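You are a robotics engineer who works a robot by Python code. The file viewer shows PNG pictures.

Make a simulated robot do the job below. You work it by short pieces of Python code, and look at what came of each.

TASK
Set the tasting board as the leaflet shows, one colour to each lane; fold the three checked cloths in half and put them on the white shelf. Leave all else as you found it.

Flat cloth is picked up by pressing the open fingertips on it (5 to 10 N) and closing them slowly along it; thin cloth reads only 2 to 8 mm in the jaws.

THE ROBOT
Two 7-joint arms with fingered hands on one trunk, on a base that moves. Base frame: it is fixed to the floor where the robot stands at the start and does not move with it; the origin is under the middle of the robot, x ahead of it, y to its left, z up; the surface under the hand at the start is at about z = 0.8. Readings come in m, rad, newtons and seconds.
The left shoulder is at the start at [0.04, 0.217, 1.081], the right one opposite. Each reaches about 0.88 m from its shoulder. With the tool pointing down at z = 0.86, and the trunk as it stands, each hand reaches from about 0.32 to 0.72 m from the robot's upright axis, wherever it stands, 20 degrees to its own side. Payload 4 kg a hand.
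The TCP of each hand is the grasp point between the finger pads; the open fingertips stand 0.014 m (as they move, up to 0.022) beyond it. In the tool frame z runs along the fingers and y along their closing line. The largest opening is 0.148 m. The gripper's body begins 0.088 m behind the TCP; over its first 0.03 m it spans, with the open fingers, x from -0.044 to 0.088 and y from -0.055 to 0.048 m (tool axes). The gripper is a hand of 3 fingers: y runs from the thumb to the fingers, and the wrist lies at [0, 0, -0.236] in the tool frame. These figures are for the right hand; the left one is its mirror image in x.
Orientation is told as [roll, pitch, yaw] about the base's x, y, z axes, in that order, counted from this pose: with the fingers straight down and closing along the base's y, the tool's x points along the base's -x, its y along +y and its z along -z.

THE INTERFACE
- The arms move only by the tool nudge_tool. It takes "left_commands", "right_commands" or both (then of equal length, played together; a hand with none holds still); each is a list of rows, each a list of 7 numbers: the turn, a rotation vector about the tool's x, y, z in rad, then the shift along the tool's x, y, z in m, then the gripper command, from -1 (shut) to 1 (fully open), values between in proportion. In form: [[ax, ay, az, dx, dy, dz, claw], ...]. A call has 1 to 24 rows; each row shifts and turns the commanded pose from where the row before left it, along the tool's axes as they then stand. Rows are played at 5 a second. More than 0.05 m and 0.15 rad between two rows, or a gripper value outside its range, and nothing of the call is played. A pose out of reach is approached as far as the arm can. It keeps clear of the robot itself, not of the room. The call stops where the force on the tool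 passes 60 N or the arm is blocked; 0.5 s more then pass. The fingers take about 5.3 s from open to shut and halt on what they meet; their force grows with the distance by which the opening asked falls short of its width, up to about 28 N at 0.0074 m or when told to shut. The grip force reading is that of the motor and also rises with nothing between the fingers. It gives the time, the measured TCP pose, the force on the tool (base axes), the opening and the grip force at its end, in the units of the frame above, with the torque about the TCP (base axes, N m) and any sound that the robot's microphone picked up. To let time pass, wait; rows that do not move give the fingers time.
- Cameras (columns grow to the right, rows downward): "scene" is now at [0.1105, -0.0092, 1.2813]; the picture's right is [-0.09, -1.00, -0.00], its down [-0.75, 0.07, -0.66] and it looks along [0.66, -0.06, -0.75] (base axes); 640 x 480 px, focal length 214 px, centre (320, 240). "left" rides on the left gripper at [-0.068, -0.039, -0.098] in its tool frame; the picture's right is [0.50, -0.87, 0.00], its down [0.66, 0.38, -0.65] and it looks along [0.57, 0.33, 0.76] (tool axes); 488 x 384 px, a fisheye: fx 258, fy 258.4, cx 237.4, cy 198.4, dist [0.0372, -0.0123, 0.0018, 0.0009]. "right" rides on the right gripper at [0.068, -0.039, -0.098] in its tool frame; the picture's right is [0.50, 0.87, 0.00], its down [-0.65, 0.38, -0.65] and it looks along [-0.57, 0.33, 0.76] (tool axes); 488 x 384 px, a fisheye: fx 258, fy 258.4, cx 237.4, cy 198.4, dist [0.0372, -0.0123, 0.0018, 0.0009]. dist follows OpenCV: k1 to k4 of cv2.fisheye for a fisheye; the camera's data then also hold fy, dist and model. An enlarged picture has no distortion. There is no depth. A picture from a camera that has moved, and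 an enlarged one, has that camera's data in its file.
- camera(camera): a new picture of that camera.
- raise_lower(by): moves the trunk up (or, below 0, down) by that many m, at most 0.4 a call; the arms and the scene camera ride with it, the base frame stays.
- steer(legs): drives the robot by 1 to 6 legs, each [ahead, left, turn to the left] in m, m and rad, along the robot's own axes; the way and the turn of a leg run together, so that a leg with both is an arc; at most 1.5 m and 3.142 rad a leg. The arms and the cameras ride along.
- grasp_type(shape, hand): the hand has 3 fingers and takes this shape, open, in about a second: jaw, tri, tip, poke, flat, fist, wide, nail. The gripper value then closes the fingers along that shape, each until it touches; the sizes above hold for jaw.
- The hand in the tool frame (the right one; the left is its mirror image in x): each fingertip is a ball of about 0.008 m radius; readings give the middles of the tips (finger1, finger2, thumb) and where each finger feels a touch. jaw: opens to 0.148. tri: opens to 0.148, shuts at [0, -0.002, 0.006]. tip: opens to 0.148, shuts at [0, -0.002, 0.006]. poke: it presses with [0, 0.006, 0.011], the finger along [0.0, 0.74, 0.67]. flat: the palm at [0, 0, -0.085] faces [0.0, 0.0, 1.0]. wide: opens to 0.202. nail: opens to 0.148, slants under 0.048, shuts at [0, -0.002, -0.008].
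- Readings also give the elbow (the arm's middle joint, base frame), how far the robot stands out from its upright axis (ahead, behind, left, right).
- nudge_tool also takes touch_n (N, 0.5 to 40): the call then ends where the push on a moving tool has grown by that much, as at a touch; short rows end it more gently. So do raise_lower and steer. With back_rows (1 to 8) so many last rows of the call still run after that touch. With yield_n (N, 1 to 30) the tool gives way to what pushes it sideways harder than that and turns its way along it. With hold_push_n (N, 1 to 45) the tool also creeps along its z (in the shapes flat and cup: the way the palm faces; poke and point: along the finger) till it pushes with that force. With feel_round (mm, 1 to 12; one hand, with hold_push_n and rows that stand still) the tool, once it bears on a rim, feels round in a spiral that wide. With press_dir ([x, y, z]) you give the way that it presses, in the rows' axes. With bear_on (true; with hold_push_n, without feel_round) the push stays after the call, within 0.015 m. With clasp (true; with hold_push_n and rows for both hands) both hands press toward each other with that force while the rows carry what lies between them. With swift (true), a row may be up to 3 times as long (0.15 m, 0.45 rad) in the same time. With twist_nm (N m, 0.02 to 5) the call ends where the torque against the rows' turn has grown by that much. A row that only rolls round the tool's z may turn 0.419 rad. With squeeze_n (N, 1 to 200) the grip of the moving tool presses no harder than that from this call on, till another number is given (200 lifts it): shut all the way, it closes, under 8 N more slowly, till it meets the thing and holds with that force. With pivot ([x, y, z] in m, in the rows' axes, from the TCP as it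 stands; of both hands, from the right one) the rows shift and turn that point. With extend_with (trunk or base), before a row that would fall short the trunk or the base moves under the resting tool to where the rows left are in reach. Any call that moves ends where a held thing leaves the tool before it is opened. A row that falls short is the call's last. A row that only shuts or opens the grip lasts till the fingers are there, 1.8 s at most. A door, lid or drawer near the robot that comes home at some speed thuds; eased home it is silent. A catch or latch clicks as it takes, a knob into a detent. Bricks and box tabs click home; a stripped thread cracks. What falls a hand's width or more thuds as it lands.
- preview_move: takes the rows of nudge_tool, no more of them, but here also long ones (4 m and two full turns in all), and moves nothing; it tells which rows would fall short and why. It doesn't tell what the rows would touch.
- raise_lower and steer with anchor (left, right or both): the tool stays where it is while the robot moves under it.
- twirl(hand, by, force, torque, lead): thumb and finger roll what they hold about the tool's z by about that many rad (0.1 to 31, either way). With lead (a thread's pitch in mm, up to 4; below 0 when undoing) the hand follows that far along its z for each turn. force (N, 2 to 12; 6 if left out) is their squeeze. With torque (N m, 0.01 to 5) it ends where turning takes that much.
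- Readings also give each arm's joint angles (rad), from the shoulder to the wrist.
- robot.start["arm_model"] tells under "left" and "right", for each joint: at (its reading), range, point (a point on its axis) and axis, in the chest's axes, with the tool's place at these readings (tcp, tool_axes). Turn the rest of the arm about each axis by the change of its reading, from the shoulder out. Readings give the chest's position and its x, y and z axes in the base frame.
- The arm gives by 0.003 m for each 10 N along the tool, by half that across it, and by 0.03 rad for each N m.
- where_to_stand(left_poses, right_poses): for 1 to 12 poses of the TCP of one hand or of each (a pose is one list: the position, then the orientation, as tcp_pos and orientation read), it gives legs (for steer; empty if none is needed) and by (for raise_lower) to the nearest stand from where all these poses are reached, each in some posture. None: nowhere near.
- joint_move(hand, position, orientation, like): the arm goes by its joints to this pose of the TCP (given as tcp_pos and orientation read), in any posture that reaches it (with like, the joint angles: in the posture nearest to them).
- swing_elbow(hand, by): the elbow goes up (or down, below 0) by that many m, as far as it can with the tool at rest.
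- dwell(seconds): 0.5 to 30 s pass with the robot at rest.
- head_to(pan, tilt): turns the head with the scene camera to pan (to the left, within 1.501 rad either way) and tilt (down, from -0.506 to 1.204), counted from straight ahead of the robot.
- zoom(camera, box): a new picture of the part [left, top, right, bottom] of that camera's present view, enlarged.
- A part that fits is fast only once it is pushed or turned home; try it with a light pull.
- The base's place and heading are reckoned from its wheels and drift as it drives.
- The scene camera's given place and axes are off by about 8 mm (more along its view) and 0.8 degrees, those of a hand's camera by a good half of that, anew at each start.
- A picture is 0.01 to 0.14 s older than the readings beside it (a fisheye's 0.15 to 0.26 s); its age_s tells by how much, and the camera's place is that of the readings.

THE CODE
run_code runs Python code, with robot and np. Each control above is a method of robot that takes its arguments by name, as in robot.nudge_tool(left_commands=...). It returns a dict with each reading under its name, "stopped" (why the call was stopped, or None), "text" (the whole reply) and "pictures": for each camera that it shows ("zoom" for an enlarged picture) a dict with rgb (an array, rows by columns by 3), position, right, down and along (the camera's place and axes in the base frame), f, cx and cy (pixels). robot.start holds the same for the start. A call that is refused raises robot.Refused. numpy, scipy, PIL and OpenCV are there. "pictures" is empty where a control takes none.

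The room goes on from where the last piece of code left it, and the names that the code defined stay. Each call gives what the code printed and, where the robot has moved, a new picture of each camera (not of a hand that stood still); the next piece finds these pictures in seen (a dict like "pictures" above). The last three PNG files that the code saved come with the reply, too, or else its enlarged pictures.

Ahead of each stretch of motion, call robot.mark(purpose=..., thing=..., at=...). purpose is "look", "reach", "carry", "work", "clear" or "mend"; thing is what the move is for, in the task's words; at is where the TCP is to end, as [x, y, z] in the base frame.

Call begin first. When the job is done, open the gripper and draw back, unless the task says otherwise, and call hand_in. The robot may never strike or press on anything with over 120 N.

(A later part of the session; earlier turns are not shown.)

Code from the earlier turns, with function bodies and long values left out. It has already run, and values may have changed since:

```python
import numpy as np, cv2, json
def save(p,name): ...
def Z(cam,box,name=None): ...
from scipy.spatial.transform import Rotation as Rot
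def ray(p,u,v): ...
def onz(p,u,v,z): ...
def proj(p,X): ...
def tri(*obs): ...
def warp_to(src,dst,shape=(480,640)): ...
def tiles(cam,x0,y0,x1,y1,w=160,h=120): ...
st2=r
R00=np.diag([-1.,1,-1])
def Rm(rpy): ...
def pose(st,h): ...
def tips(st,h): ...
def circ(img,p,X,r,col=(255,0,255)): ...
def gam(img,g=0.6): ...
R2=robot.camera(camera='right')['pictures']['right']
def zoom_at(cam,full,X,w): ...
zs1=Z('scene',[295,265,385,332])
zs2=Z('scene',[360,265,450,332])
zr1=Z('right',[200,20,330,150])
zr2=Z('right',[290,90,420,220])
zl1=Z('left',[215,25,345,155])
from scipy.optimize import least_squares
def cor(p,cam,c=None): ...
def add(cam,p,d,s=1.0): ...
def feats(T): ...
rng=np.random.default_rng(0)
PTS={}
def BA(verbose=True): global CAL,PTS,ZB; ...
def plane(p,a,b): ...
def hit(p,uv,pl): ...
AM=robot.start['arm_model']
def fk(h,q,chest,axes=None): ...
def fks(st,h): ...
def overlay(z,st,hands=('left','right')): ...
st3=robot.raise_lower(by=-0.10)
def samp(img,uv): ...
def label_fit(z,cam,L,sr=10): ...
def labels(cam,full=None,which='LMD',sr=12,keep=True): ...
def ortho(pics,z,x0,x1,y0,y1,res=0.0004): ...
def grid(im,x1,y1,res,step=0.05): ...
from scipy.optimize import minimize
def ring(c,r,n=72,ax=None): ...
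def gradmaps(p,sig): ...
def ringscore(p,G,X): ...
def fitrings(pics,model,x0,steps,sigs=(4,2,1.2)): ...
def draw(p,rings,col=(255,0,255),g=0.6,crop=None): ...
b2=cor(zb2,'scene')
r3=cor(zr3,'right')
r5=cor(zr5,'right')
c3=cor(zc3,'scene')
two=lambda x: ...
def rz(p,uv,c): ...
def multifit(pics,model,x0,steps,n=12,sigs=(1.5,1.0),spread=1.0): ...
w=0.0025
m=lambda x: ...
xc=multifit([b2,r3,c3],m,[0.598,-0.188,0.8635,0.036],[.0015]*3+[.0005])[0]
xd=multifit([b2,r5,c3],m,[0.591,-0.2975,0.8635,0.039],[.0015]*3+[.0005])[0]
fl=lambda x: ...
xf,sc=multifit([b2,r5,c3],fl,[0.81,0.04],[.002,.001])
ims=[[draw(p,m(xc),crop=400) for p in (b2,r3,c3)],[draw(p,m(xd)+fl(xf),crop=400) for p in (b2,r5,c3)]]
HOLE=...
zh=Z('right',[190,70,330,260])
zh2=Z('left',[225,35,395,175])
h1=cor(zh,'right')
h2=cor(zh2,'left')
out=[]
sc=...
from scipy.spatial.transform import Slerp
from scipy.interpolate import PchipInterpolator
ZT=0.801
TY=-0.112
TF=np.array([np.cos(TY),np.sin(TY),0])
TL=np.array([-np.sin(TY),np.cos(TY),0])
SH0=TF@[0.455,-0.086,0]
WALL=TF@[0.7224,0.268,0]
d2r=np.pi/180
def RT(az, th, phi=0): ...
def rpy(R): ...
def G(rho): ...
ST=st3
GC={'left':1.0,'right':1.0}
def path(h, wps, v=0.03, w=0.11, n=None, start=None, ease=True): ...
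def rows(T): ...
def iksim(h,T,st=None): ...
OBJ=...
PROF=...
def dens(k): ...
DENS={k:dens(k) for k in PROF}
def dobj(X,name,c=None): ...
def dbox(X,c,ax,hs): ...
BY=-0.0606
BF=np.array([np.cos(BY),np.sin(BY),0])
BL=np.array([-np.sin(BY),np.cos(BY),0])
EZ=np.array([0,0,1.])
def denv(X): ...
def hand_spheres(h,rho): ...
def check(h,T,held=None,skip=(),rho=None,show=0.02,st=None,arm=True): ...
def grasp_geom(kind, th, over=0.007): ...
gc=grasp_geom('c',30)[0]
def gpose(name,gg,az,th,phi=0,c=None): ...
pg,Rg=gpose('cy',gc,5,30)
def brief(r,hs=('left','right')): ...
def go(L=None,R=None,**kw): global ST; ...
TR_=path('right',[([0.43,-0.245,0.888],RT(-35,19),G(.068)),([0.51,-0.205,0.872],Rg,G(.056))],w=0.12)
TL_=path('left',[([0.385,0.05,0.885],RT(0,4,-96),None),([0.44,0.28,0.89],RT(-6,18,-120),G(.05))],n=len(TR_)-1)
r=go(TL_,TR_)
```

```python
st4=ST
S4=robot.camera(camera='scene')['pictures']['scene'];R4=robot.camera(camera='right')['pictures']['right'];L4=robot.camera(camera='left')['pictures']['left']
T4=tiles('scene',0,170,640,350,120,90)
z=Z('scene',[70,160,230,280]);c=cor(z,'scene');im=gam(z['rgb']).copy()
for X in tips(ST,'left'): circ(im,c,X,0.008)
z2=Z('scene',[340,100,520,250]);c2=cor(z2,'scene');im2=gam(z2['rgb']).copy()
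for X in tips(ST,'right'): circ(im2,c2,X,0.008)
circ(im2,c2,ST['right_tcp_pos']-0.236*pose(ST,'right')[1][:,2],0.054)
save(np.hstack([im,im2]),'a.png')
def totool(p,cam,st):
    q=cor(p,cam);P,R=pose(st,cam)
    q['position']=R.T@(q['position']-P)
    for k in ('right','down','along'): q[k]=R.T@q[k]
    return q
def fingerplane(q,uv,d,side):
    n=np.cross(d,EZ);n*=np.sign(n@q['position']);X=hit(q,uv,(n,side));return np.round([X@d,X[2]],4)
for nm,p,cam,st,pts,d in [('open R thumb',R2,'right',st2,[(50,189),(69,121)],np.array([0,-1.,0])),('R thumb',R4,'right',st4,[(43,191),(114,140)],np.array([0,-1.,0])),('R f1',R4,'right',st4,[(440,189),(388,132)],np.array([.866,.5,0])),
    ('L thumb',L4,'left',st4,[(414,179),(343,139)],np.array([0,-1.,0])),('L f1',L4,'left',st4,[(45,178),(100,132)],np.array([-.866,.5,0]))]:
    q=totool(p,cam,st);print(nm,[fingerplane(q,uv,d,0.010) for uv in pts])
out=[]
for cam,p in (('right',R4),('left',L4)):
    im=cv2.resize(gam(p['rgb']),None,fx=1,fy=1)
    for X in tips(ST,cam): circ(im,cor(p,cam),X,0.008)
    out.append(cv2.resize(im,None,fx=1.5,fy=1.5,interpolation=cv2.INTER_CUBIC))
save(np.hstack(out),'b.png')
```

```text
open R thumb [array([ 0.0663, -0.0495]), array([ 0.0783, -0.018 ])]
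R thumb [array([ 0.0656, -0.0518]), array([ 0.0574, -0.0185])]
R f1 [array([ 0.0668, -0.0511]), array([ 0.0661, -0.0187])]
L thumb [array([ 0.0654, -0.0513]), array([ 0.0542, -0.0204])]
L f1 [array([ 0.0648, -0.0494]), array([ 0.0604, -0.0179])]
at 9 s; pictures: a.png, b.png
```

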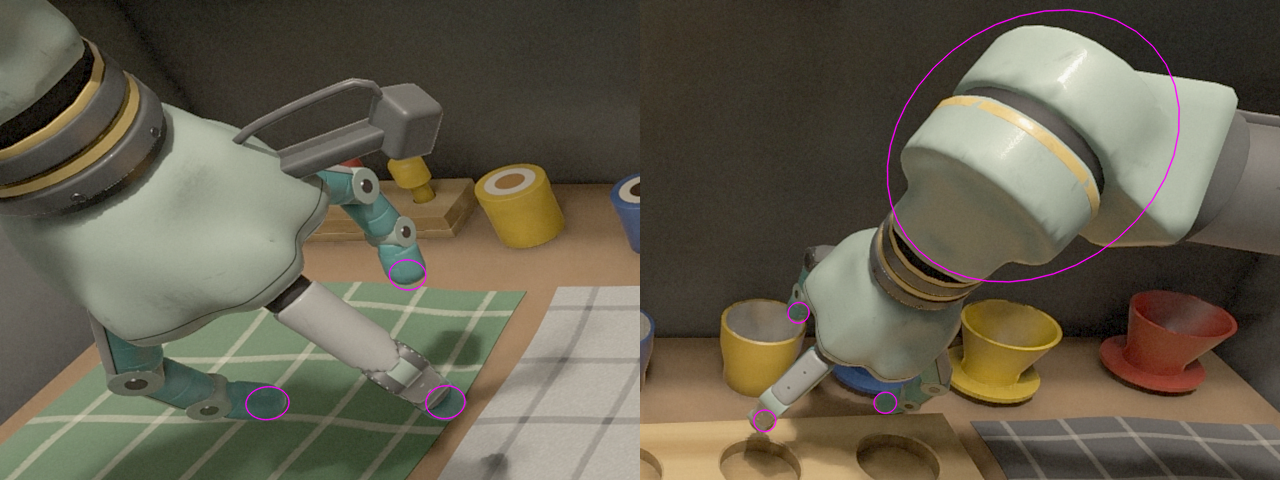

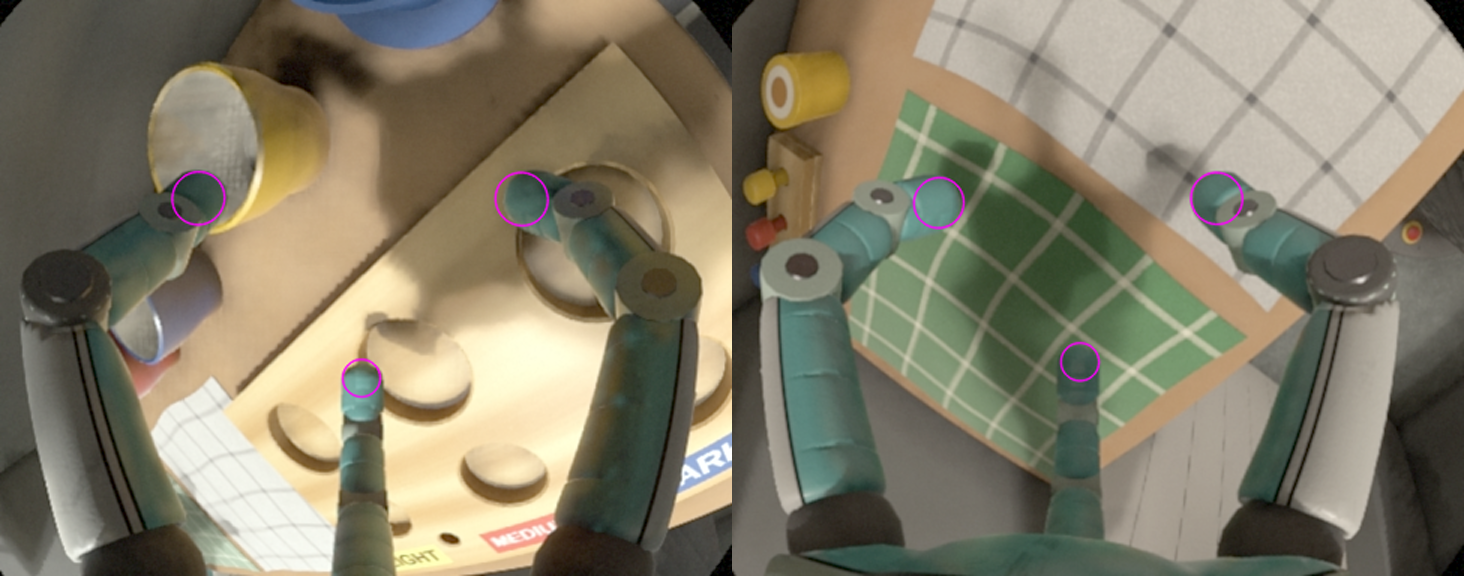

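```python
def hand_spheres(h,rho):
    m=1 if h=='right' else -1;S=[];nm=[]
    for i,d in enumerate([np.array([.866*m,.5,0]),np.array([-.866*m,.5,0]),np.array([0,-1.,0])]):
        t=np.array([rho,.006]);a=np.array([rho+np.interp(rho,[.01,.05,.056,.082],[.012,.011,.010,-.003] if i<2 else [.008,.004,.002,-.003]),-.018]);k=np.array([min(.066,rho+.035),-.05]);b=np.array([.04,-.098])
        for (r_,z_),rad in [(t,.0085),(t*.7+a*.3,.0085),(t*.35+a*.65,.009),(a,.0105),(a*.67+k*.33,.01),(a*.33+k*.67,.01),(k,.0125),(k*.67+b*.33,.012),(k*.33+b*.67,.012),(b,.016)]:
            S.append([*(d*r_+[0,0,z_]),rad]);nm.append('f%d'%i)
    for c,rad,n_ in [((0,0,-.122),.04,'palm'),((0,0,-.16),.035,'neck'),((0,0,-.195),.04,'neck'),((0,0,-.236),.052,'wrist'),((.075*m,-.043,-.106),.018,'cam'),((.06*m,-.035,-.13),.015,'cam')]:
        S.append([*c,rad]);nm.append(n_)
    return np.array(S),nm
def view(cam,full,X,size):
    # enlarged, corrected picture about the point X, spanning about size m
    c=cor(full,cam);u,v=proj(c,X);H,W=full['rgb'].shape[:2]
    e=[np.abs(proj(c,np.array(X)+size/2*a)-[u,v]).max() for a in np.vstack([np.eye(3),-np.eye(3)])]
    w=float(np.clip(2*max(e),W/6,H));h=w*(0.75 if cam=='scene' else 1)
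    if cam=='scene': w,h=w*1.2,h*1.2
    x0=np.clip(u-w/2,0,W-w);y0=np.clip(v-h/2,0,H-h)
    return cor(Z(cam,[x0,y0,x0+w,y0+h]),cam)
RIM={'c':(0.0625,[0.0362,0.0332]),'d':(0.0635,[0.0392,0.0362]),'t':(0.0442,[0.0173,0.010])}
def rims(kind,foot,ax=EZ): return [ring(np.array(foot)+ax*RIM[kind][0],r,ax=ax) for r in RIM[kind][1]]
def locate(name,cams,fulls,spread=2.0,n=10,freez=False,size=0.11):
    k=name[0];c0=np.array(OBJ[name]);ps=[view(cam,f,c0+EZ*RIM[k][0],size) for cam,f in zip(cams,fulls)]
    m=(lambda x:rims(k,x)) if freez else (lambda x:rims(k,[x[0],x[1],c0[2]]))
    x,sc=multifit(ps,m,c0 if freez else c0[:2],[.0015]*(3 if freez else 2),n=n,spread=spread,sigs=(2.5,1.2))
    print(name,cams,x,round(sc,2));return (x if freez else np.r_[x,c0[2]]),[draw(p,m(x),crop=300) for p in ps]
s4=cor(S4,'scene')
for nme,uv in (('dy',(446,202)),('dr',(500,198.5)),('cb',(321,202)),('cr',(286.5,202))):
    OBJ[nme]=[*onz(s4,*uv,ZT+.063)[:2],ZT]
ims=[]
for nme in ('cr','cb','cy','dy','dr'):
    x,im=locate(nme,['scene'],[S4]);OBJ[nme]=x;ims+=im
x,im=locate('cy',['right'],[R4]);ims2=im
x,im=locate('cy',['right','scene'],[R4,S4],freez=True)
RH={'c':0.0316,'t':0.0258,'p':0.0089}
def holefit(cam,full,k,i):
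    p=view(cam,full,[*HOLE[k][i],ZB],RH[k]*3.2)
    mh=lambda x:[ring([x[0],x[1],ZB],RH[k]),ring([x[0],x[1],ZB-.0015],RH[k]-.0015)]
    x,sc=multifit([p],mh,HOLE[k][i],[.0007,.0007],n=8,spread=1.5);print(cam,k,i,x,np.round((x-HOLE[k][i])*1000,1),round(sc,2));return x,draw(p,mh(x),crop=300)
for k,i in (('c',0),('c',1),('c',2),('t',1)):
    x,im=holefit('right',R4,k,i);ims2.append(im)
for k,i in (('c',0),('c',1),('c',2),('t',1)): holefit('scene',S4,k,i)
save(np.vstack([np.hstack(ims),np.hstack(ims2)]),'a.png')
o=labels('right',R4,keep=False);o=labels('scene',S4,keep=False)
```

```text
cr ['scene'] [0.62   0.0383] 0.62
cb ['scene'] [ 0.6091 -0.0569] 0.61
cy ['scene'] [ 0.6003 -0.1877] 0.59
dy ['scene'] [ 0.5698 -0.3943] 0.64
dr ['scene'] [ 0.5665 -0.5479] 0.55
cy ['right'] [ 0.5956 -0.1881] 0.46
cy ['right', 'scene'] [ 0.599  -0.1875  0.8013] 0.45
right c 0 [ 0.4703 -0.0514] [-0.7 -2.4] 0.47
right c 1 [ 0.4637 -0.1556] [-0.7 -1.2] 0.47
right c 2 [ 0.4585 -0.2583] [0.1 0.3] 0.24
right t 1 [ 0.3863 -0.1505] [-0.1 -1.3] 0.55
scene c 0 [ 0.4705 -0.0484] [-0.5  0.6] 0.42
scene c 1 [ 0.4649 -0.1538] [0.5 0.6] 0.46
scene c 2 [ 0.4588 -0.2593] [ 0.4 -0.7] 0.49
scene t 1 [ 0.3863 -0.1487] [-0.1  0.5] 0.45
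right M {'TL': (4.4, -0.5), 'BL': (4.9, 0.5)}
scene L {'TL': (-0.7, 0.1), 'TR': (-0.3, -0.0), 'BR': (-0.5, 0.7), 'BL': (-0.8, 0.5)}
scene M {'TL': (-0.4, 0.2), 'TR': (-0.7, 0.1), 'BR': (-0.4, 0.5), 'BL': (-0.2, 0.6)}
scene D {'TL': (-0.1, 0.0), 'TR': (-0.2, 0.2), 'BR': (-0.2, 0.2), 'BL': (0.0, 0.1)}
at 9 s; pictures: a.png
```

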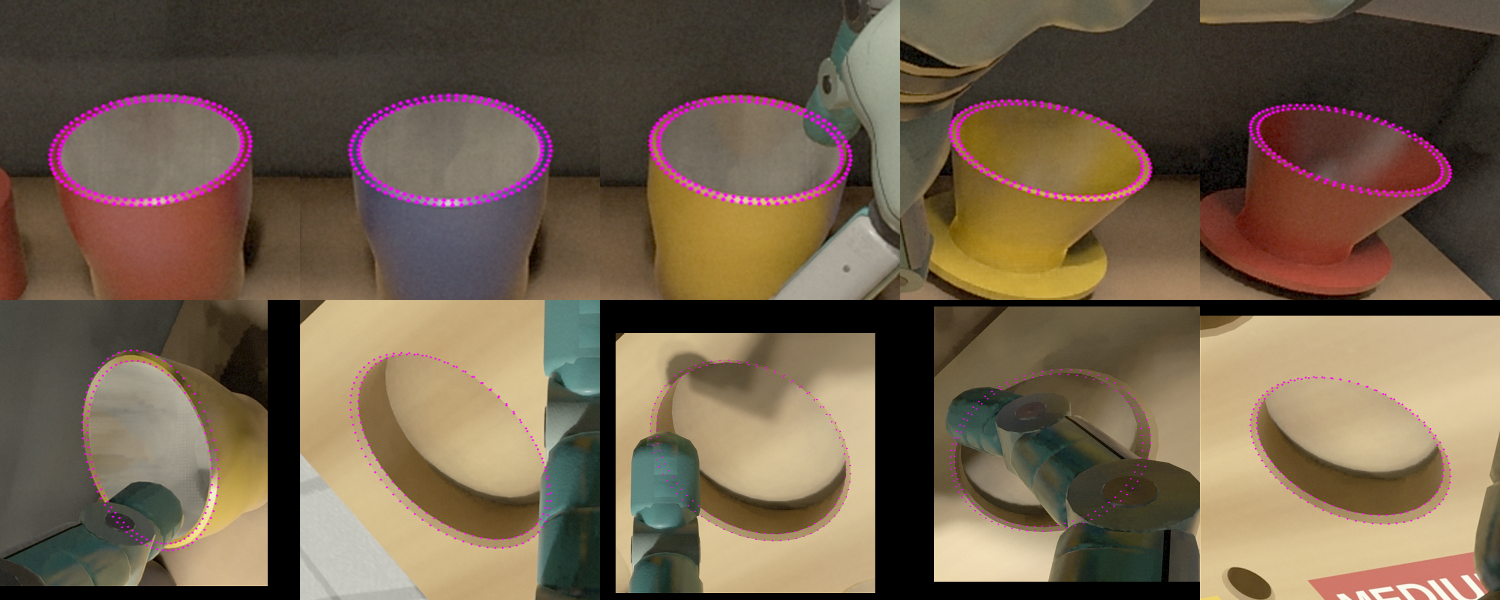

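```python
def view(cam,full,X,size):
    c=cor(full,cam);u,v=proj(c,X);H,W=full['rgb'].shape[:2]
    e=[np.abs(proj(c,np.array(X)+size/2*a)-[u,v]).max() for a in np.vstack([np.eye(3),-np.eye(3)])]
    w=float(np.clip(2*max(e),W/6,H));h=w*(0.75 if cam=='scene' else 1)
    if cam=='scene': w,h=w*1.2,h*1.2
    x0=np.clip(u-w/2,0,W-w);y0=np.clip(v-h/2,0,H-h)
    z=Z(cam,[x0,y0,x0+w,y0+h]);q=cor(z,cam);q['raw']=z;return q
def holefit(cam,full,k,i,keep=True,p=None,minsc=0.38):
    p=p or view(cam,full,[*HOLE[k][i],ZB],RH[k]*3.2)
    mh=lambda x:[ring([x[0],x[1],ZB],RH[k]),ring([x[0],x[1],ZB-.0015],RH[k]-.0015)]
    x,sc=multifit([p],mh,HOLE[k][i],[.0007,.0007],n=8,spread=1.5);print(cam,k,i,x,np.round((x-HOLE[k][i])*1000,1),round(sc,2))
    if keep and sc>minsc: add(cam,p['raw'],{'b%s%d'%(k,i):proj(p,[*x,ZB])},1.5);PTS.setdefault('b%s%d'%(k,i),np.array([*x,ZB]))
    return x,draw(p,mh(x),crop=300)
for k,i in (('c',0),('c',1),('t',1),('p',1)): holefit('right',R4,k,i)
for k in 'ctp':
    for i in range(3): holefit('scene',S4,k,i)
for z,cam,ks in ((zh,'right',[('t',2),('p',2),('c',2)]),(zh2,'left',[('t',0),('p',0)]),(zr1,'right',[('t',2),('p',2),('p',1)]),(zr2,'right',[('t',1),('t',0),('p',0)]),(zl1,'left',[('t',0),('p',0)]),(zs1,'scene',[('t',0),('t',1),('p',0),('c',1)]),(zs2,'scene',[('t',2),('p',1),('p',2),('c',2)])):
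    q=cor(z,cam);q['raw']=z
    for k,i in ks: holefit(cam,None,k,i,p=q)
o=labels('right',R4,which='M')
s=BA()
def updholes():
    for k in 'ctp':
        HOLE[k]=[PTS['b%s%d'%(k,i)][:2].copy() if 'b%s%d'%(k,i) in PTS else np.array(HOLE[k][i]) for i in range(3)];print(k,np.array(HOLE[k]).round(4).tolist())
updholes()
OBJ['cy']=np.array([0.5995,-0.1878,ZT])
pg,Rg=gpose('cy',gc,5,30)
T=path('right',[(pg+[-0.03,-0.003,0.017],Rg,G(.055)),(pg,Rg,G(.053))],v=0.02)
check('right',T)
```

```text
right c 0 [ 0.4703 -0.0514] [-0.7 -2.4] 0.47
right c 1 [ 0.4637 -0.1556] [-0.7 -1.2] 0.46
right t 1 [ 0.3863 -0.1506] [-0.1 -1.4] 0.55
right p 1 [ 0.3437 -0.1813] [-2.3  1.5] 0.15
scene c 0 [ 0.4704 -0.0484] [-0.6  0.6] 0.42
scene c 1 [ 0.4649 -0.1537] [0.5 0.7] 0.46
scene c 2 [ 0.4588 -0.2593] [ 0.4 -0.7] 0.49
scene t 0 [ 0.3926 -0.0437] [0.4 0.5] 0.48
scene t 1 [ 0.3863 -0.1487] [-0.1  0.5] 0.45
scene t 2 [ 0.3805 -0.2541] [0.5 0.1] 0.44
scene p 0 [ 0.3527 -0.0775] [0.1 0.5] 0.64
scene p 1 [ 0.3465 -0.1826] [0.5 0.2] 0.64
scene p 2 [ 0.3402 -0.2878] [ 0.6 -0.6] 0.63
right t 2 [ 0.3802 -0.2544] [ 0.2 -0.2] 0.52
right p 2 [ 0.3402 -0.2879] [ 0.6 -0.7] 0.57
right c 2 [ 0.4575 -0.2591] [-0.9 -0.5] 0.49
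left t 0 [ 0.3933 -0.0438] [1.1 0.4] 0.48
left p 0 [ 0.3531 -0.0776] [0.5 0.4] 0.68
right t 2 [ 0.3802 -0.2545] [ 0.2 -0.3] 0.57
right p 2 [ 0.3402 -0.288 ] [ 0.6 -0.8] 0.55
right p 1 [ 0.3466 -0.1834] [ 0.6 -0.6] 0.66
right t 1 [ 0.3865 -0.1498] [ 0.1 -0.6] 0.53
right t 0 [ 0.3929 -0.0448] [ 0.7 -0.6] 0.52
right p 0 [ 0.3529 -0.0784] [ 0.3 -0.4] 0.71
left t 0 [ 0.3932 -0.0439] [1.  0.3] 0.56
left p 0 [ 0.3533 -0.0775] [0.7 0.5] 0.63
scene t 0 [ 0.3933 -0.0441] [1.1 0.1] 0.46
scene t 1 [ 0.387  -0.1491] [0.6 0.1] 0.46
scene p 0 [ 0.353  -0.0777] [0.4 0.3] 0.6
scene c 1 [ 0.4645 -0.1538] [0.1 0.6] 0.33
scene t 2 [ 0.3807 -0.2542] [ 0.7 -0. ] 0.44
scene p 1 [ 0.3467 -0.1827] [0.7 0.1] 0.6
scene p 2 [ 0.3404 -0.2878] [ 0.8 -0.6] 0.57
scene c 2 [ 0.4582 -0.2591] [-0.2 -0.5] 0.31
right M {'TL': (4.3, -0.5), 'BL': (5.0, 0.6)}
scene [ 0.0079 -0.0064  0.0115 -0.0021  0.0087 -0.0051] [0.0009 0.0013 0.0003 0.0006 0.0003 0.0011]
left [-0.0013 -0.0057  0.0044  0.0051  0.0013  0.0005] [0.0015 0.0014 0.0014 0.0004 0.0005 0.0005]
right [-0.0011 -0.008  -0.0025 -0.0023 -0.0008  0.0039] [0.0011 0.0013 0.0012 0.0004 0.0005 0.0007]
ZB 0.8229847456981515 0.0005248434204129229 rms 0.6835625350720531 med 0.11613248532034959
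c [[0.4711, -0.0497], [0.4646, -0.1547], [0.4583, -0.2597]]
t [[0.3934, -0.0446], [0.3869, -0.1498], [0.3807, -0.255]]
p [[0.3533, -0.0783], [0.3469, -0.1836], [0.3405, -0.2886]]
right 8 rows {'shelf': (0.0207, 'wrist', 3), 'wall': (0.0102, 'f2', 8), 'table': (0.0163, 'f0', 8), 'board': (0.0171, 'f1', 3), 'cy': (0.004, 'f2', 6), 'db': (0.0091, 'f0', 8)}
  q end [ 1.6817  0.7098 -1.5053  1.8106 -2.4148  1.6888  0.522 ] elbow [ 0.3375 -0.4314  1.0138] ikerr 0.0 q5-7 max [2.4148 1.8443 0.6479]
at 9 s; pictures: 153_zoom.png, 154_zoom.png, 155_zoom.png
```

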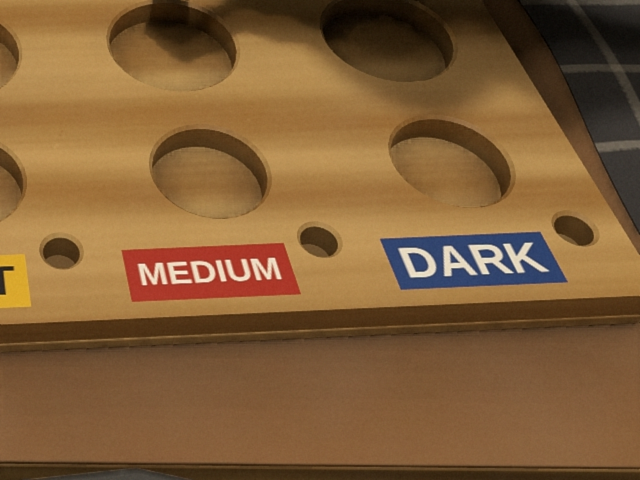

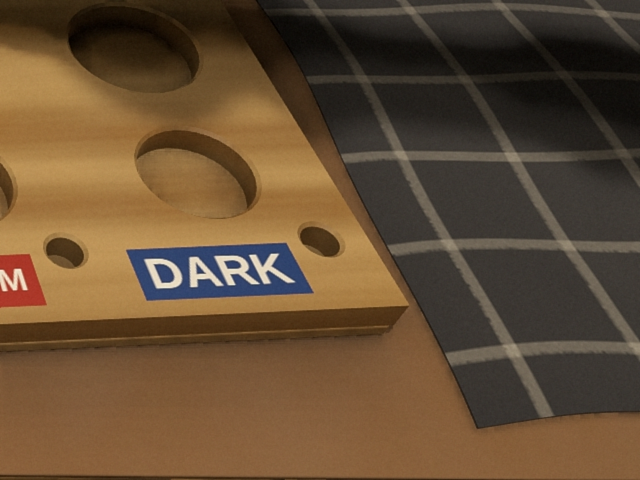

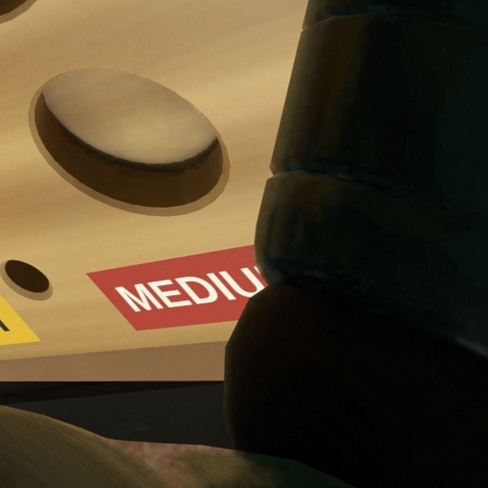

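```python
ZT=0.8005
for k in OBJ:
    OBJ[k]=np.array(OBJ[k],float)
    if k[0]!='p': OBJ[k][2]=ZT
gc=np.array([0.0047,0.0425,0.0448])
pg,Rg=gpose('cy',gc,5,30)
T=path('right',[(pg+[-0.016,-0.002,0.017],Rg,G(.056)),(pg,Rg,G(.054))],v=0.02)
check('right',T)
robot.mark(purpose='reach',thing='yellow cup',at=pg.tolist())
r=go(R=T)
F=robot.camera(camera='right')['pictures']['right']
x,im=locate('cy',['right'],[F],spread=1.0)
im=gam(F['rgb']).copy();im=draw(cor(F,'right'),rims('c',OBJ['cy']))
save(np.hstack([cv2.resize(im,(610,480),interpolation=cv2.INTER_CUBIC),gam(Z('scene',[320,60,520,240])['rgb'])]),'a.png')
```

```text
right 8 rows {'shelf': (0.0189, 'wrist', 3), 'wall': (0.0093, 'f2', 8), 'table': (0.0153, 'f0', 8), 'board': (0.0185, 'f1', 3), 'cy': (0.0087, 'f2', 7), 'db': (0.0091, 'f0', 8)}
  q end [ 1.6792  0.71   -1.5057  1.8112 -2.4165  1.687   0.5235] elbow [ 0.3375 -0.4315  1.013 ] ikerr 0.0 q5-7 max [2.4165 1.8443 0.6479]
right err mm [0.  1.  0.1] rot [0.004 0.002 0.003]
t 11.5 stopped None
  right [0.6042, -0.1864, 0.8431] [-0.522, -0.004, 1.661] F [-0.1, 1.9, -0.3] w 0.0918 gf 0.1 elb [0.334, -0.432, 1.015] q [1.676, 0.712, -1.499, 1.815, -2.417, 1.688, 0.522]
  > right joints allow a turn about the tool's z of: [2.793, -3.84]
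cy ['right'] [ 0.5996 -0.1874] 0.39
at 11 s; pictures: scene, right, a.png
```

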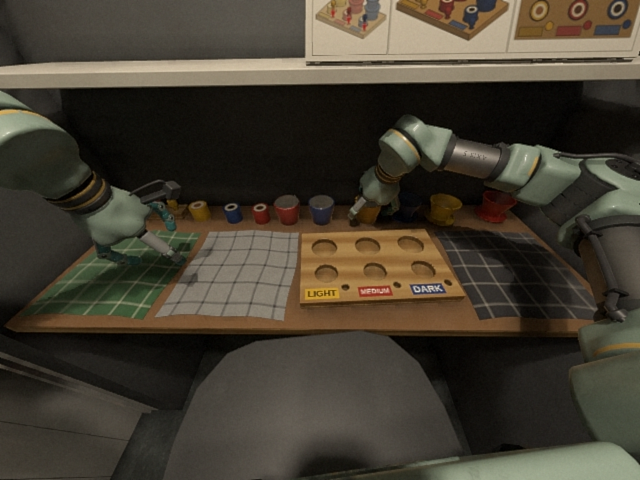

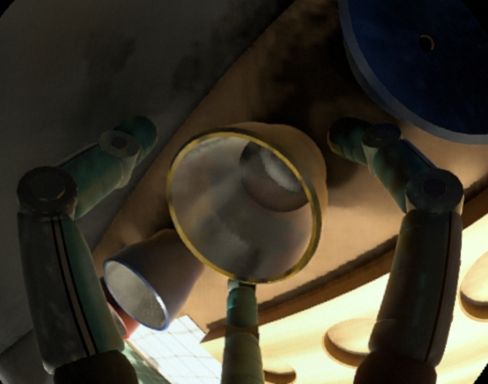

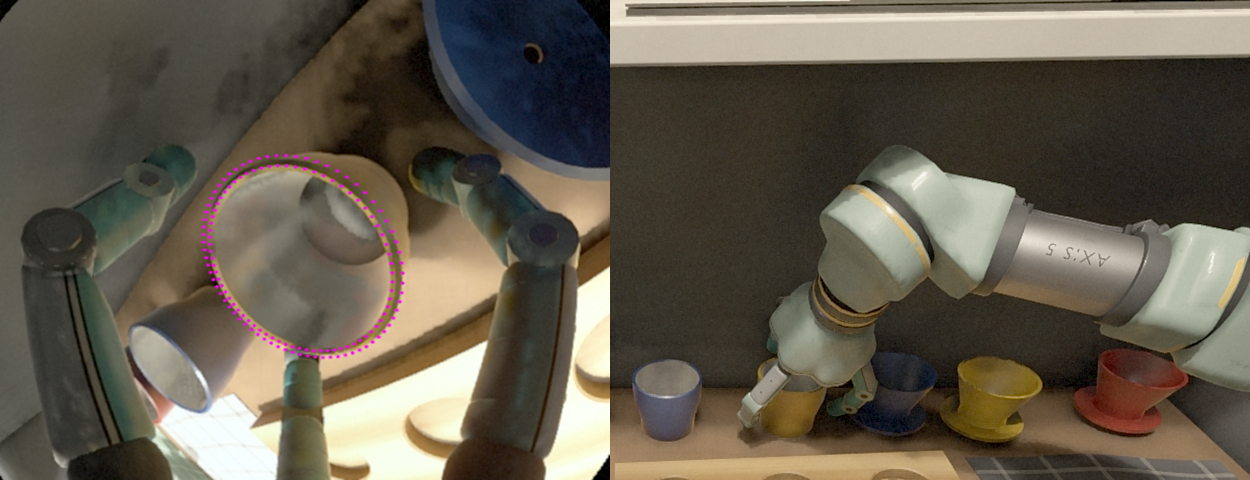

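```python
def grip(h,g,n=1,**kw):
    global ST
    r=robot.nudge_tool(**{h+'_commands':[[0,0,0,0,0,0,g]]*n},**kw);ST=r;GC[h]=g;brief(r,[h]);print('  tips',r[h+'_fingertips'],'torque',r[h+'_wrist_torque']);return r
def inhand(name,h,c0=None,ax0=EZ,free='all',n=8,spread=1.0,size=0.1,full=None):
    # pose of the held part from the hand camera
    k=name[0];F=full or robot.camera(camera=h)['pictures'][h];c0=np.array(OBJ[name] if c0 is None else c0);H=RIM[k][0]
    top=c0+ax0*H;p=view(h,F,top,size)
    def un(x):
        ax=ax0+np.array([x[3],x[4],0]);ax/=np.linalg.norm(ax);return top+x[:3]-ax*H,ax
    x,sc=multifit([p],lambda x:rims(k,*un(x)),np.zeros(5),[.001]*3+[.02]*2,n=n,spread=spread,sigs=(3,1.5))
    f,ax=un(x);print(name,'top',f+ax*H,'foot',f,'axis',ax,'score',round(sc,2));return f,ax,draw(p,rims(k,f,ax))
f0,a0,im0=inhand('cy','right')
r=grip('right',-1.0,2,squeeze_n=8)
print(r['text'])
f1,a1,im1=inhand('cy','right')
save(np.hstack([im0,im1]),'a.png')
```

```text
cy top [ 0.5987 -0.186   0.8599] foot [ 0.599  -0.1863  0.7974] axis [-0.0055  0.0061  1.    ] score 0.58
t 13.2 stopped None
  right [0.6041, -0.1865, 0.8431] [-0.522, -0.004, 1.661] F [0.2, 1.5, 0.1] w 0.0644 gf 8.4 elb [0.334, -0.432, 1.015] q [1.676, 0.712, -1.499, 1.815, -2.417, 1.688, 0.522]
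  > left_mean force: [0.16, 0.63, -0.24]
  > right_mean force: [0.1, 1.57, -0.13]
  > right_touch: [[0.0292, 0.0193, 0.0049], [-0.0304, 0.0182, 0.0058], [0.0011, -0.0358, -0.0042]]
  > right joints allow a turn about the tool's z of: [2.793, -3.84]
  tips [[0.0356, 0.02, 0.0062], [-0.0358, 0.0204, 0.006], [0.0003, -0.0379, 0.0061]] torque [-0.16, 0.0, -0.1]
t: 13.2
left_tcp_pos: [0.4387, 0.2805, 0.8899]
left_orientation: [0.162, -0.269, -0.649]
left_contact_force: [0.0, 0.7, -0.3]
left_mean force: [0.16, 0.63, -0.24]
left_wrist_torque: [-0.1, 0.01, -0.06]
left_width: 0.0842
left_gripper_force: 0.0
left_shape: jaw
left_fingertips: [[-0.0428, 0.0253, 0.0067], [0.0432, 0.0251, 0.0054], [-0.0004, -0.0503, 0.0058]]
left_joint angles: [2.129, 1.066, -1.777, 2.192, -2.016, 1.789, -1.642]
left_elbow: [0.215, 0.522, 1.083]
right_tcp_pos: [0.6041, -0.1865, 0.8431]
right_orientation: [-0.522, -0.004, 1.661]
right_contact_force: [0.2, 1.5, 0.1]
right_mean force: [0.1, 1.57, -0.13]
right_wrist_torque: [-0.16, 0.0, -0.1]
right_width: 0.0644
right_gripper_force: 8.4
right_shape: jaw
right_fingertips: [[0.0356, 0.02, 0.0062], [-0.0358, 0.0204, 0.006], [0.0003, -0.0379, 0.0061]]
right_touch: [[0.0292, 0.0193, 0.0049], [-0.0304, 0.0182, 0.0058], [0.0011, -0.0358, -0.0042]]
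right_joint angles: [1.676, 0.712, -1.499, 1.815, -2.417, 1.688, 0.522]
right_elbow: [0.334, -0.432, 1.015]
right joints allow a turn about the tool's z of: [2.793, -3.84]
trunk travel left (down, up): [-0.151, 0.355]
robot x, y, heading: [-0.0018, -0.0004, -0.0]
stands out: [0.65, 0.28, 0.59, 0.5]
chest position: [0.0041, 0.0005, 0.9806]
chest axes: [[1.0, 0.0, -0.0042], [0.0, 1.0, -0.0005], [0.0042, 0.0005, 1.0]]
head pan, tilt: [-0.099, 0.75]
cy top [ 0.5982 -0.1878  0.8638] foot [ 0.5981 -0.1893  0.8014] axis [0.0022 0.0245 0.9997] score 0.54
at 13 s; pictures: scene, right, a.png
```

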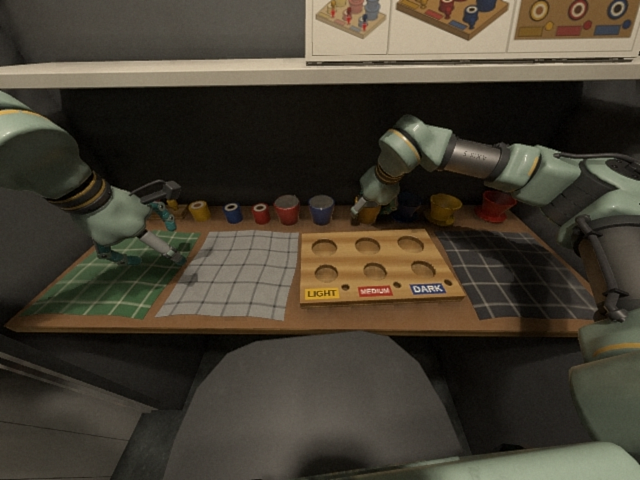

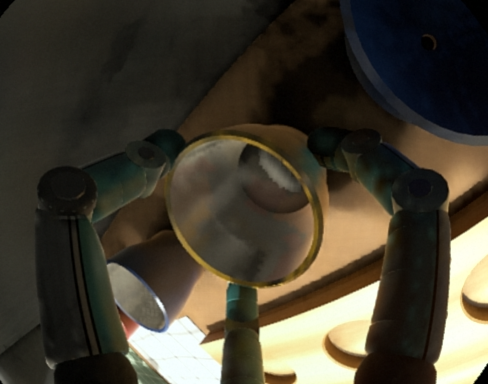

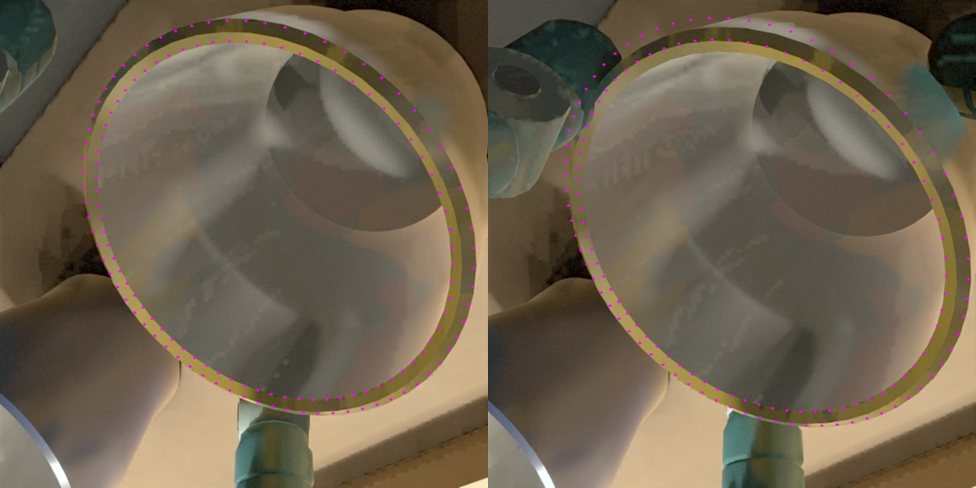

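```python
F1=robot.camera(camera='right')['pictures']['right']
pa=view('right',F1,OBJ['cy']+EZ*.0625,0.1)
pb=dict(pa);tmp=im0.copy();msk=((tmp[...,0].astype(int)+tmp[...,2]-2*tmp[...,1].astype(int))>70).astype(np.uint8)
pb['rgb']=gam(cv2.inpaint(tmp,cv2.dilate(msk,np.ones((3,3))),3,cv2.INPAINT_TELEA),1/0.6)
def radial(p,pts,c,z): return np.round([np.linalg.norm(onz(p,u,v,z)[:2]-c[:2]) for u,v in pts],4)
def circfit(P):
    A=np.c_[2*P[:,:2],np.ones(len(P))];s=np.linalg.lstsq(A,(P[:,:2]**2).sum(1),rcond=None)[0];r=np.sqrt(s[2]+s[:2]@s[:2]);return s[:2],r,np.std(np.linalg.norm(P[:,:2]-s[:2],axis=1))
outer=[(84,170),(100,85),(160,31),(230,21),(320,42),(420,130),(475,260),(440,372),(330,415),(200,372),(110,265)]
floor=[(295,58),(270,90),(266,120),(285,170),(330,215),(385,231),(420,221),(440,208)]
for z in (0.861,0.863): print(z,circfit(np.array([onz(pb,u,v,z) for u,v in outer])))
for z in (0.805,0.81,0.815,0.82,0.83): print(z,circfit(np.array([onz(pb,u,v,z) for u,v in floor])))
save(np.hstack([cv2.resize(gam(p['rgb']),None,fx=1.5,fy=1.5,interpolation=cv2.INTER_CUBIC) for p in (pb,pa)]),'a.png')
Z('scene',[330,170,420,240],'b.png');
```

```text
0.861 (array([ 0.5988, -0.187 ]), np.float64(0.03571080934567173), np.float64(0.0007921085517000093))
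0.863 (array([ 0.5987, -0.1886]), np.float64(0.034850649222920575), np.float64(0.000773029169251209))
0.805 (array([ 0.5985, -0.1887]), np.float64(0.025236003398650526), np.float64(0.0006277752329132315))
0.81 (array([ 0.5984, -0.191 ]), np.float64(0.02432844852389645), np.float64(0.0006051987391679429))
0.815 (array([ 0.5984, -0.1933]), np.float64(0.023420893649130536), np.float64(0.0005826222454226633))
0.82 (array([ 0.5984, -0.1957]), np.float64(0.02251333877437108), np.float64(0.0005600457516773787))
0.83 (array([ 0.5983, -0.2003]), np.float64(0.020698229024845433), np.float64(0.0005148927641867838))
at 13 s; pictures: a.png, b.png
```

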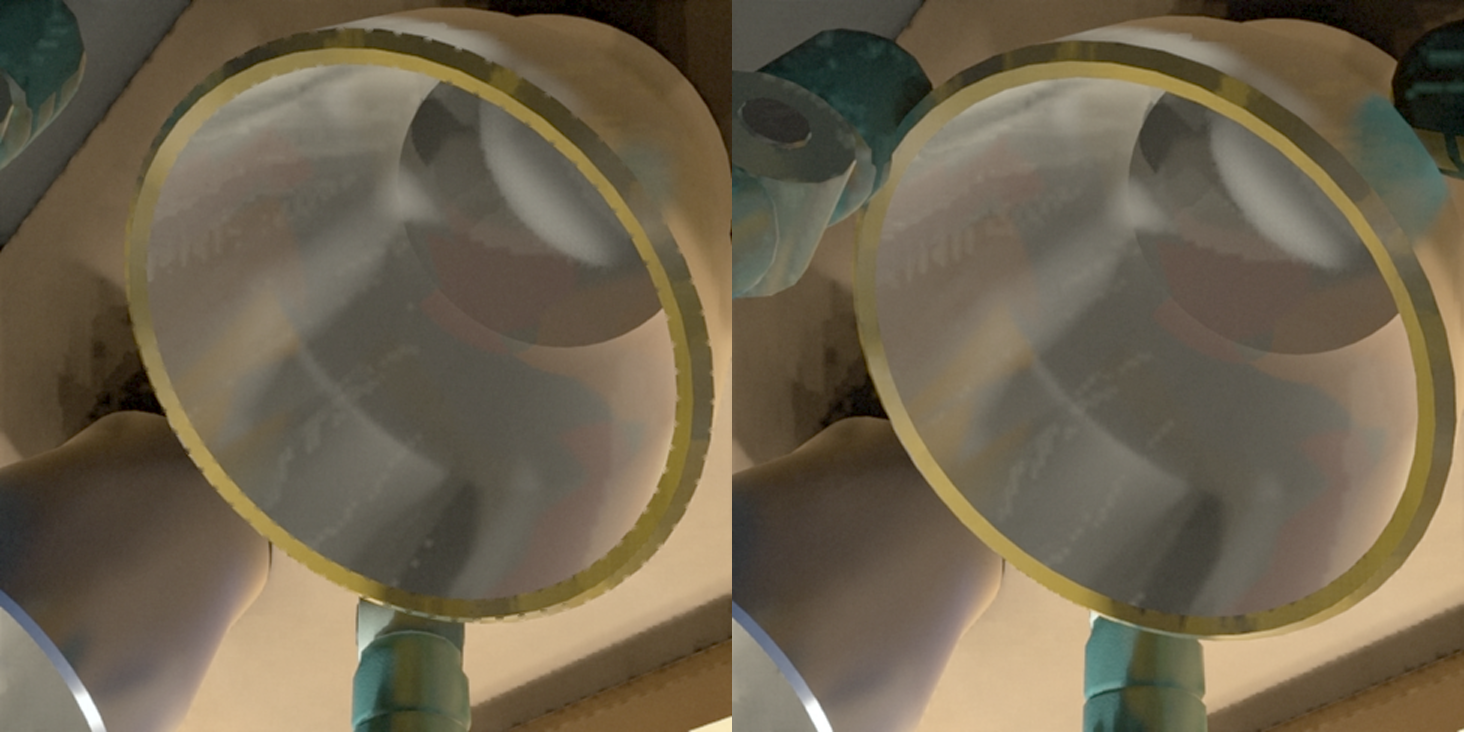

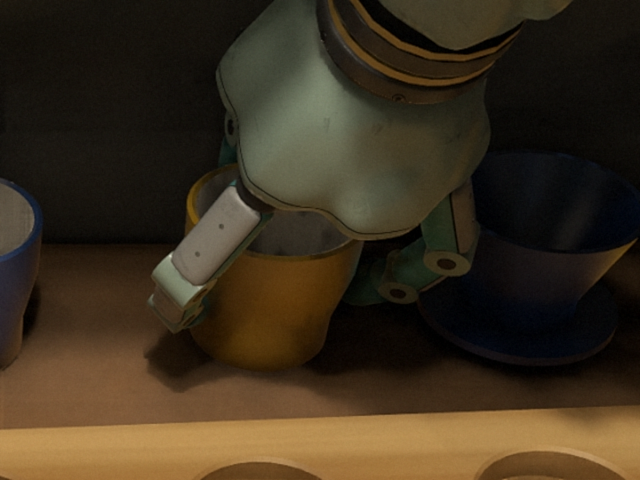

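```python
def cupm(x): return [ring([x[0],x[1],x[2]],x[3]),ring([x[0],x[1],x[2]],x[3]+x[4]),ring([x[0],x[1],x[2]-x[5]],x[3]+x[4]+x[5]),ring([x[0],x[1],x[2]-x[6]],x[7])]
x,sc=multifit([pb],cupm,[0.5987,-0.188,0.8625,0.0322,0.002,0.001,0.058,0.0253],[.0005,.0005,.001,.0004,.0002,.0002,.001,.0004],n=16,sigs=(2,1.2));print(x,sc)
MODEL={'c':[(0.0625,x[3]),(0.0625,x[3]+x[4]),(0.0625-x[5],x[3]+x[4]+x[5]),(0.0625-x[6],x[7])],'d':[(0.0635,.0392),(0.0635,.0362)],'t':[(0.0442,.0173),(0.0442,.010)]}
def rims(kind,foot,ax=EZ): return [ring(np.array(foot)+ax*z,r,ax=ax) for z,r in MODEL[kind]]
im0=draw(pb,cupm(x))
f1,a1,im1=inhand('cy','right',c0=[0.5975,-0.1865,ZT],n=14)
save(np.hstack([im0,im1]),'a.png')
```

```text
[ 0.5987 -0.1876  0.8631  0.0339  0.      0.0015  0.0574  0.025 ] 0.5675412489679008
cy top [ 0.5981 -0.1866  0.8648] foot [ 0.5979 -0.1874  0.8023] axis [0.0035 0.0121 0.9999] score 0.5
at 13 s; pictures: a.png
```

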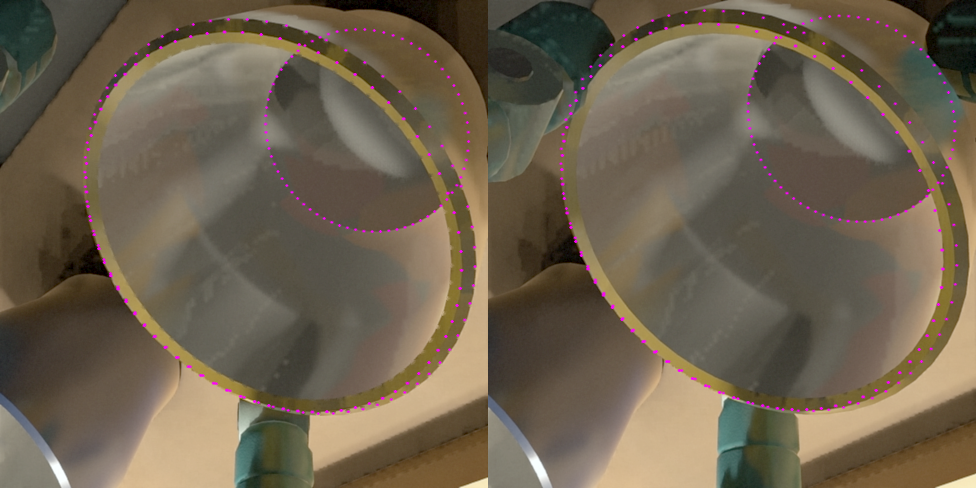

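```python
KEY={'y':np.array([.5,.5,-1.]),'r':np.array([1,-.5,-.5]),'b':np.array([-.7,-.3,1.])}
def edges(p,X,feat,sr,pol=1):
    # nearest strong edge along the outward normal; feat: 2-D or 3-D map
    uv=proj(p,X);t=np.roll(uv,-1,0)-np.roll(uv,1,0);n=np.stack([-t[:,1],t[:,0]],1);n/=np.linalg.norm(n,axis=1)[:,None];n*=np.sign(np.sum(n*(uv-uv.mean(0))))
    ss=np.arange(-sr,sr+.01,.5);Q=(uv[:,None]+ss[None,:,None]*n[:,None]).astype(np.float32)
    v=cv2.remap(feat,Q[...,0],Q[...,1],cv2.INTER_LINEAR,borderMode=cv2.BORDER_REPLICATE);g=np.gradient(v,axis=1)
    g=np.linalg.norm(g,axis=2) if g.ndim==3 else (g*pol if pol else abs(g))
    j=np.argmax(g*np.exp(-.5*(ss/sr)**2),1);H,W=feat.shape[:2]
    ok=(j>0)&(j<len(ss)-1)&(uv[:,0]>3)&(uv[:,0]<W-3)&(uv[:,1]>3)&(uv[:,1]<H-3);st=g[np.arange(len(j)),j]
    return uv+ss[j][:,None]*n,n,ok*np.minimum(1,st/(np.median(st)+1e-9))
def featmaps(p,col):
    im=cv2.GaussianBlur(p['rgb'].astype(np.float32),(0,0),1.0)
    return {'key':((im@KEY[col].astype(np.float32))/(im.sum(-1)+20)).astype(np.float32),'any':np.sqrt(im/255),'lum':np.sqrt(im.mean(-1)/255)}
def icp(pics,col,model,x0,prior,srs=(14,8,4,3)):
    # model(x) -> list of (ring points, map name, polarity, visibility function or None)
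    x=np.array(x0,float);x0=x.copy();prior=np.array(prior,float);FM=[featmaps(p,col) for p in pics]
    for sr in srs:
        E=[]
        for p,fm in zip(pics,FM):
            for i,(X,mp,pol,vis) in enumerate(model(x)):
                e,n,w=edges(p,X,fm[mp],sr,pol)
                if vis is not None: w=w*vis(p,X)
                E.append((p,i,e,n,w))
        def f(y):
            M=model(y);return np.concatenate([np.sum((proj(p,M[i][0])-e)*n,1)*w for p,i,e,n,w in E]+[(y-x0)/prior])
        s=least_squares(f,x,x_scale=prior,loss='cauchy',f_scale=max(0.7,sr/5));x=s.x
    ws=np.concatenate([e[4] for e in E]);r=s.fun[:len(ws)]
    return x,float(np.mean(abs(r[ws>.3])<1.0)),E
def inside(ringpts,margin=5):
    def f(p,X):
        poly=proj(p,ringpts).astype(np.float32);return np.array([cv2.pointPolygonTest(poly,(float(u),float(v)),True)>margin for u,v in proj(p,X)])
    return f
CUP=dict(ri=0.0325,rf=0.0252,d=0.0574)
def cup_model(top,ax,c=CUP):
    A=ring(top,c['ri'],ax=ax);return [(A,'key',1,None),(ring(top-ax*c['d'],c['rf'],ax=ax),'any',0,inside(A))]
def drawE(p,M,E):
    im=draw(p,[m[0] for m in M])
    for q,i,e,n,w in E:
        if q is p:
            for (u,v),ww in zip(e,w):
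                if ww>.3: cv2.circle(im,(int(u*16),int(v*16)),14,(0,255,0),-1,cv2.LINE_AA,4)
    return im
m=lambda x:cup_model(np.array([x[0],x[1],0.863]),EZ,dict(ri=x[2],rf=x[3],d=x[4]))
x,q,E=icp([pb],'y',m,[0.5987,-0.188,0.0325,0.0252,0.0574],[.003,.003,.002,.002,.003]);print(x,q);im0=drawE(pb,m(x),E)
CUP.update(ri=x[2],rf=x[3],d=x[4])
def unit(v): return np.array(v,float)/np.linalg.norm(v)
MOD={'c':cup_model}
def fitpart(name,pics,foot0,ax0=EZ,prior=(.003,.003,.003,.05,.05),srs=(16,10,5,3)):
    k=name[0];H=RIM[k][0];top=np.array(foot0)+ax0*H
    un=lambda x:(top+x[:3],unit(ax0+[x[3],x[4],0]));m=lambda x:MOD[k](*un(x))
    x,q,E=icp(pics,name[1],m,np.zeros(5),prior,srs);t,ax=un(x)
    print(name,'top',t,'foot',t-ax*H,'axis',ax,'inl',round(q,2));return t-ax*H,ax,[drawE(p,m(x),E) for p in pics]
f1,a1,im1=fitpart('cy',[pa],[0.5975,-0.1865,ZT])
save(np.hstack([im0]+im1),'a.png')
```

```text
[ 0.5987 -0.1885  0.0318  0.0247  0.0554] 0.9439252336448598
cy top [ 0.5972 -0.1886  0.8649] foot [ 0.5981 -0.1887  0.8024] axis [-0.0142  0.0024  0.9999] inl 0.83
at 13 s; pictures: a.png
```

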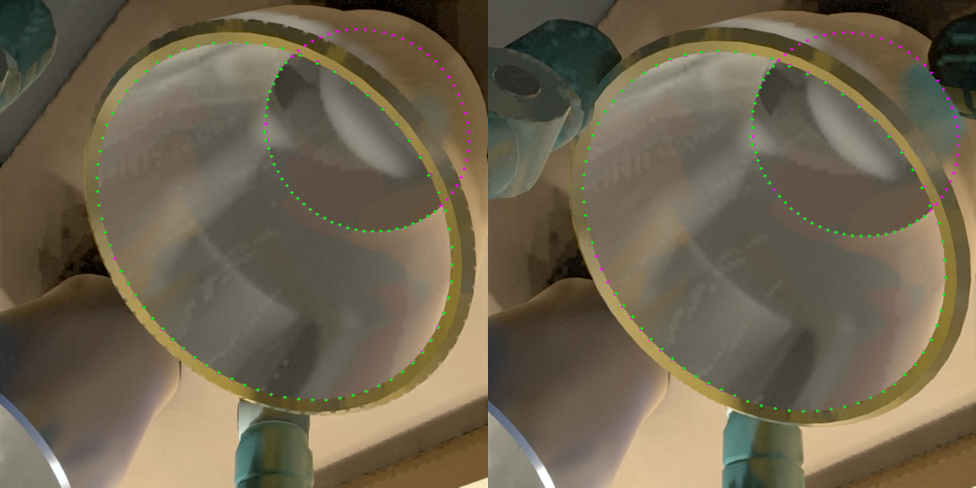

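```python
m=lambda x:cup_model(np.array([x[0],x[1],0.8622]),EZ,dict(ri=x[2],rf=x[3],d=x[4]))
x,q,E=icp([pb],'y',m,[0.5987,-0.188,0.0322,0.025,0.056],[.003,.003,.002,.002,.003]);print(x,q);CUP.update(ri=x[2],rf=x[3],d=x[4]);RIM['c']=(0.0617,RIM['c'][1])
f1,a1,_=fitpart('cy',[pa],[0.5975,-0.1875,ZT+.002])
HELD={}
def sethold(h,name,foot,ax):
    p,R=pose(ST,h);HELD[h]=(name,R.T@(foot-p),R.T@ax)
def heldpose(h):
    p,R=pose(ST,h);return p+R@HELD[h][1],R@HELD[h][2]
def tcpfor(h,foot,Rw,upright=True):
    name,c,ax=HELD[h];a=Rw@ax
    if upright:
        v=np.cross(a,EZ);Rw=Rot.from_rotvec(v/max(np.linalg.norm(v),1e-9)*np.arcsin(np.linalg.norm(v))).as_matrix()@Rw
    return np.array(foot,float)-Rw@c,Rw
def seehold(h,size=0.1,name_='a.png',scene=False,**kw):
    name=HELD[h][0];f,a=heldpose(h);F=robot.camera(camera=h)['pictures'][h]
    p=view(h,F,f+a*RIM[name[0]][0],size);f2,a2,im=fitpart(name,[p],f,a,**kw)
    print('  moved in hand mm',np.round((f2-f)*1000,1),'tilt',np.round(a2-a,3));sethold(h,name,f2,a2);return im[0]
def sceneview(name,foot,ax,extra=(),size=0.12):
    F=robot.camera(camera='scene')['pictures']['scene'];p=view('scene',F,foot+EZ*0.02,size);P=PROF[name[0]]
    return draw(p,[ring(foot+ax*z,r,40,ax) for z,r in (P[0],P[-1])]+list(extra))
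def side(*ims,name='a.png'):
    H=max(i.shape[0] for i in ims);save(np.hstack([np.pad(i,((0,H-i.shape[0]),(0,0),(0,0))) for i in ims]),name)
sethold('right','cy',f1,a1)
h0=np.r_[HOLE['c'][0],ZB]
T=path('right',[tcpfor('right',[0.592,-0.186,ZT+.014],RT(5,31),False),tcpfor('right',[0.555,-0.165,ZB+.007],RT(7,32),False),tcpfor('right',[0.50,-0.10,ZB+.008],RT(10,31),False),tcpfor('right',h0+EZ*.004,RT(12,30))],v=0.022)
check('right',T,held=HELD['right'],rho=0.041)
```

```text
[ 0.5987 -0.1879  0.0321  0.0249  0.0559] 0.9532710280373832
cy top [ 0.5972 -0.188   0.8642] foot [ 0.5981 -0.1881  0.8025] axis [-0.0141  0.0025  0.9999] inl 0.85
right 12 rows {'shelf': (0.0217, 'wrist', 4), 'table': (0.0015, 'held', 0), 'board': (0.003, 'held', 12), 'db': (0.0098, 'f0', 0)}
  q end [ 1.771   0.4597 -1.4645  2.1575 -2.4453  1.9301  0.8638] elbow [ 0.3768 -0.351   1.0493] ikerr 0.0 q5-7 max [2.4535 1.9301 0.8638]
at 13 s; pictures: none, as the robot has not moved
```

```python
robot.mark(purpose='carry',thing='yellow cup',at=tcpfor('right',h0-EZ*.014,RT(12,30))[0].tolist())
r=go(R=T)
im=seehold('right');f,a=heldpose('right');print('foot - hole mm',(f-h0)*1000)
side(im,sceneview('cy',f,a,[ring(h0,.0316,60)]))
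```

```text
right err mm [ 0.2 -1.2  0.1] rot [-0.006 -0.001 -0.003]
t 16.8 stopped None
  right [0.4777, -0.0486, 0.8676] [-0.508, -0.002, 1.777] F [0.3, 1.9, -1.8] w 0.0616 gf 7.7 elb [0.373, -0.352, 1.053] q [1.772, 0.459, -1.47, 2.161, -2.454, 1.937, 0.864]
  > right_touch: [[0.0312, 0.0183, 0.0065], [-0.0306, 0.0173, 0.0065], [0.0012, -0.0337, -0.0111]]
  > right joints allow a turn about the tool's z of: [2.443, -4.363]
cy top [ 0.4661 -0.0526  0.8899] foot [ 0.4764 -0.0504  0.8291] axis [-0.1662 -0.0359  0.9854] inl 0.91
  moved in hand mm [5.  0.7 2. ] tilt [-0.165 -0.042 -0.015]
foot - hole mm [ 5.2073 -0.6955  6.0769]
at 17 s; pictures: scene, right, a.png
```

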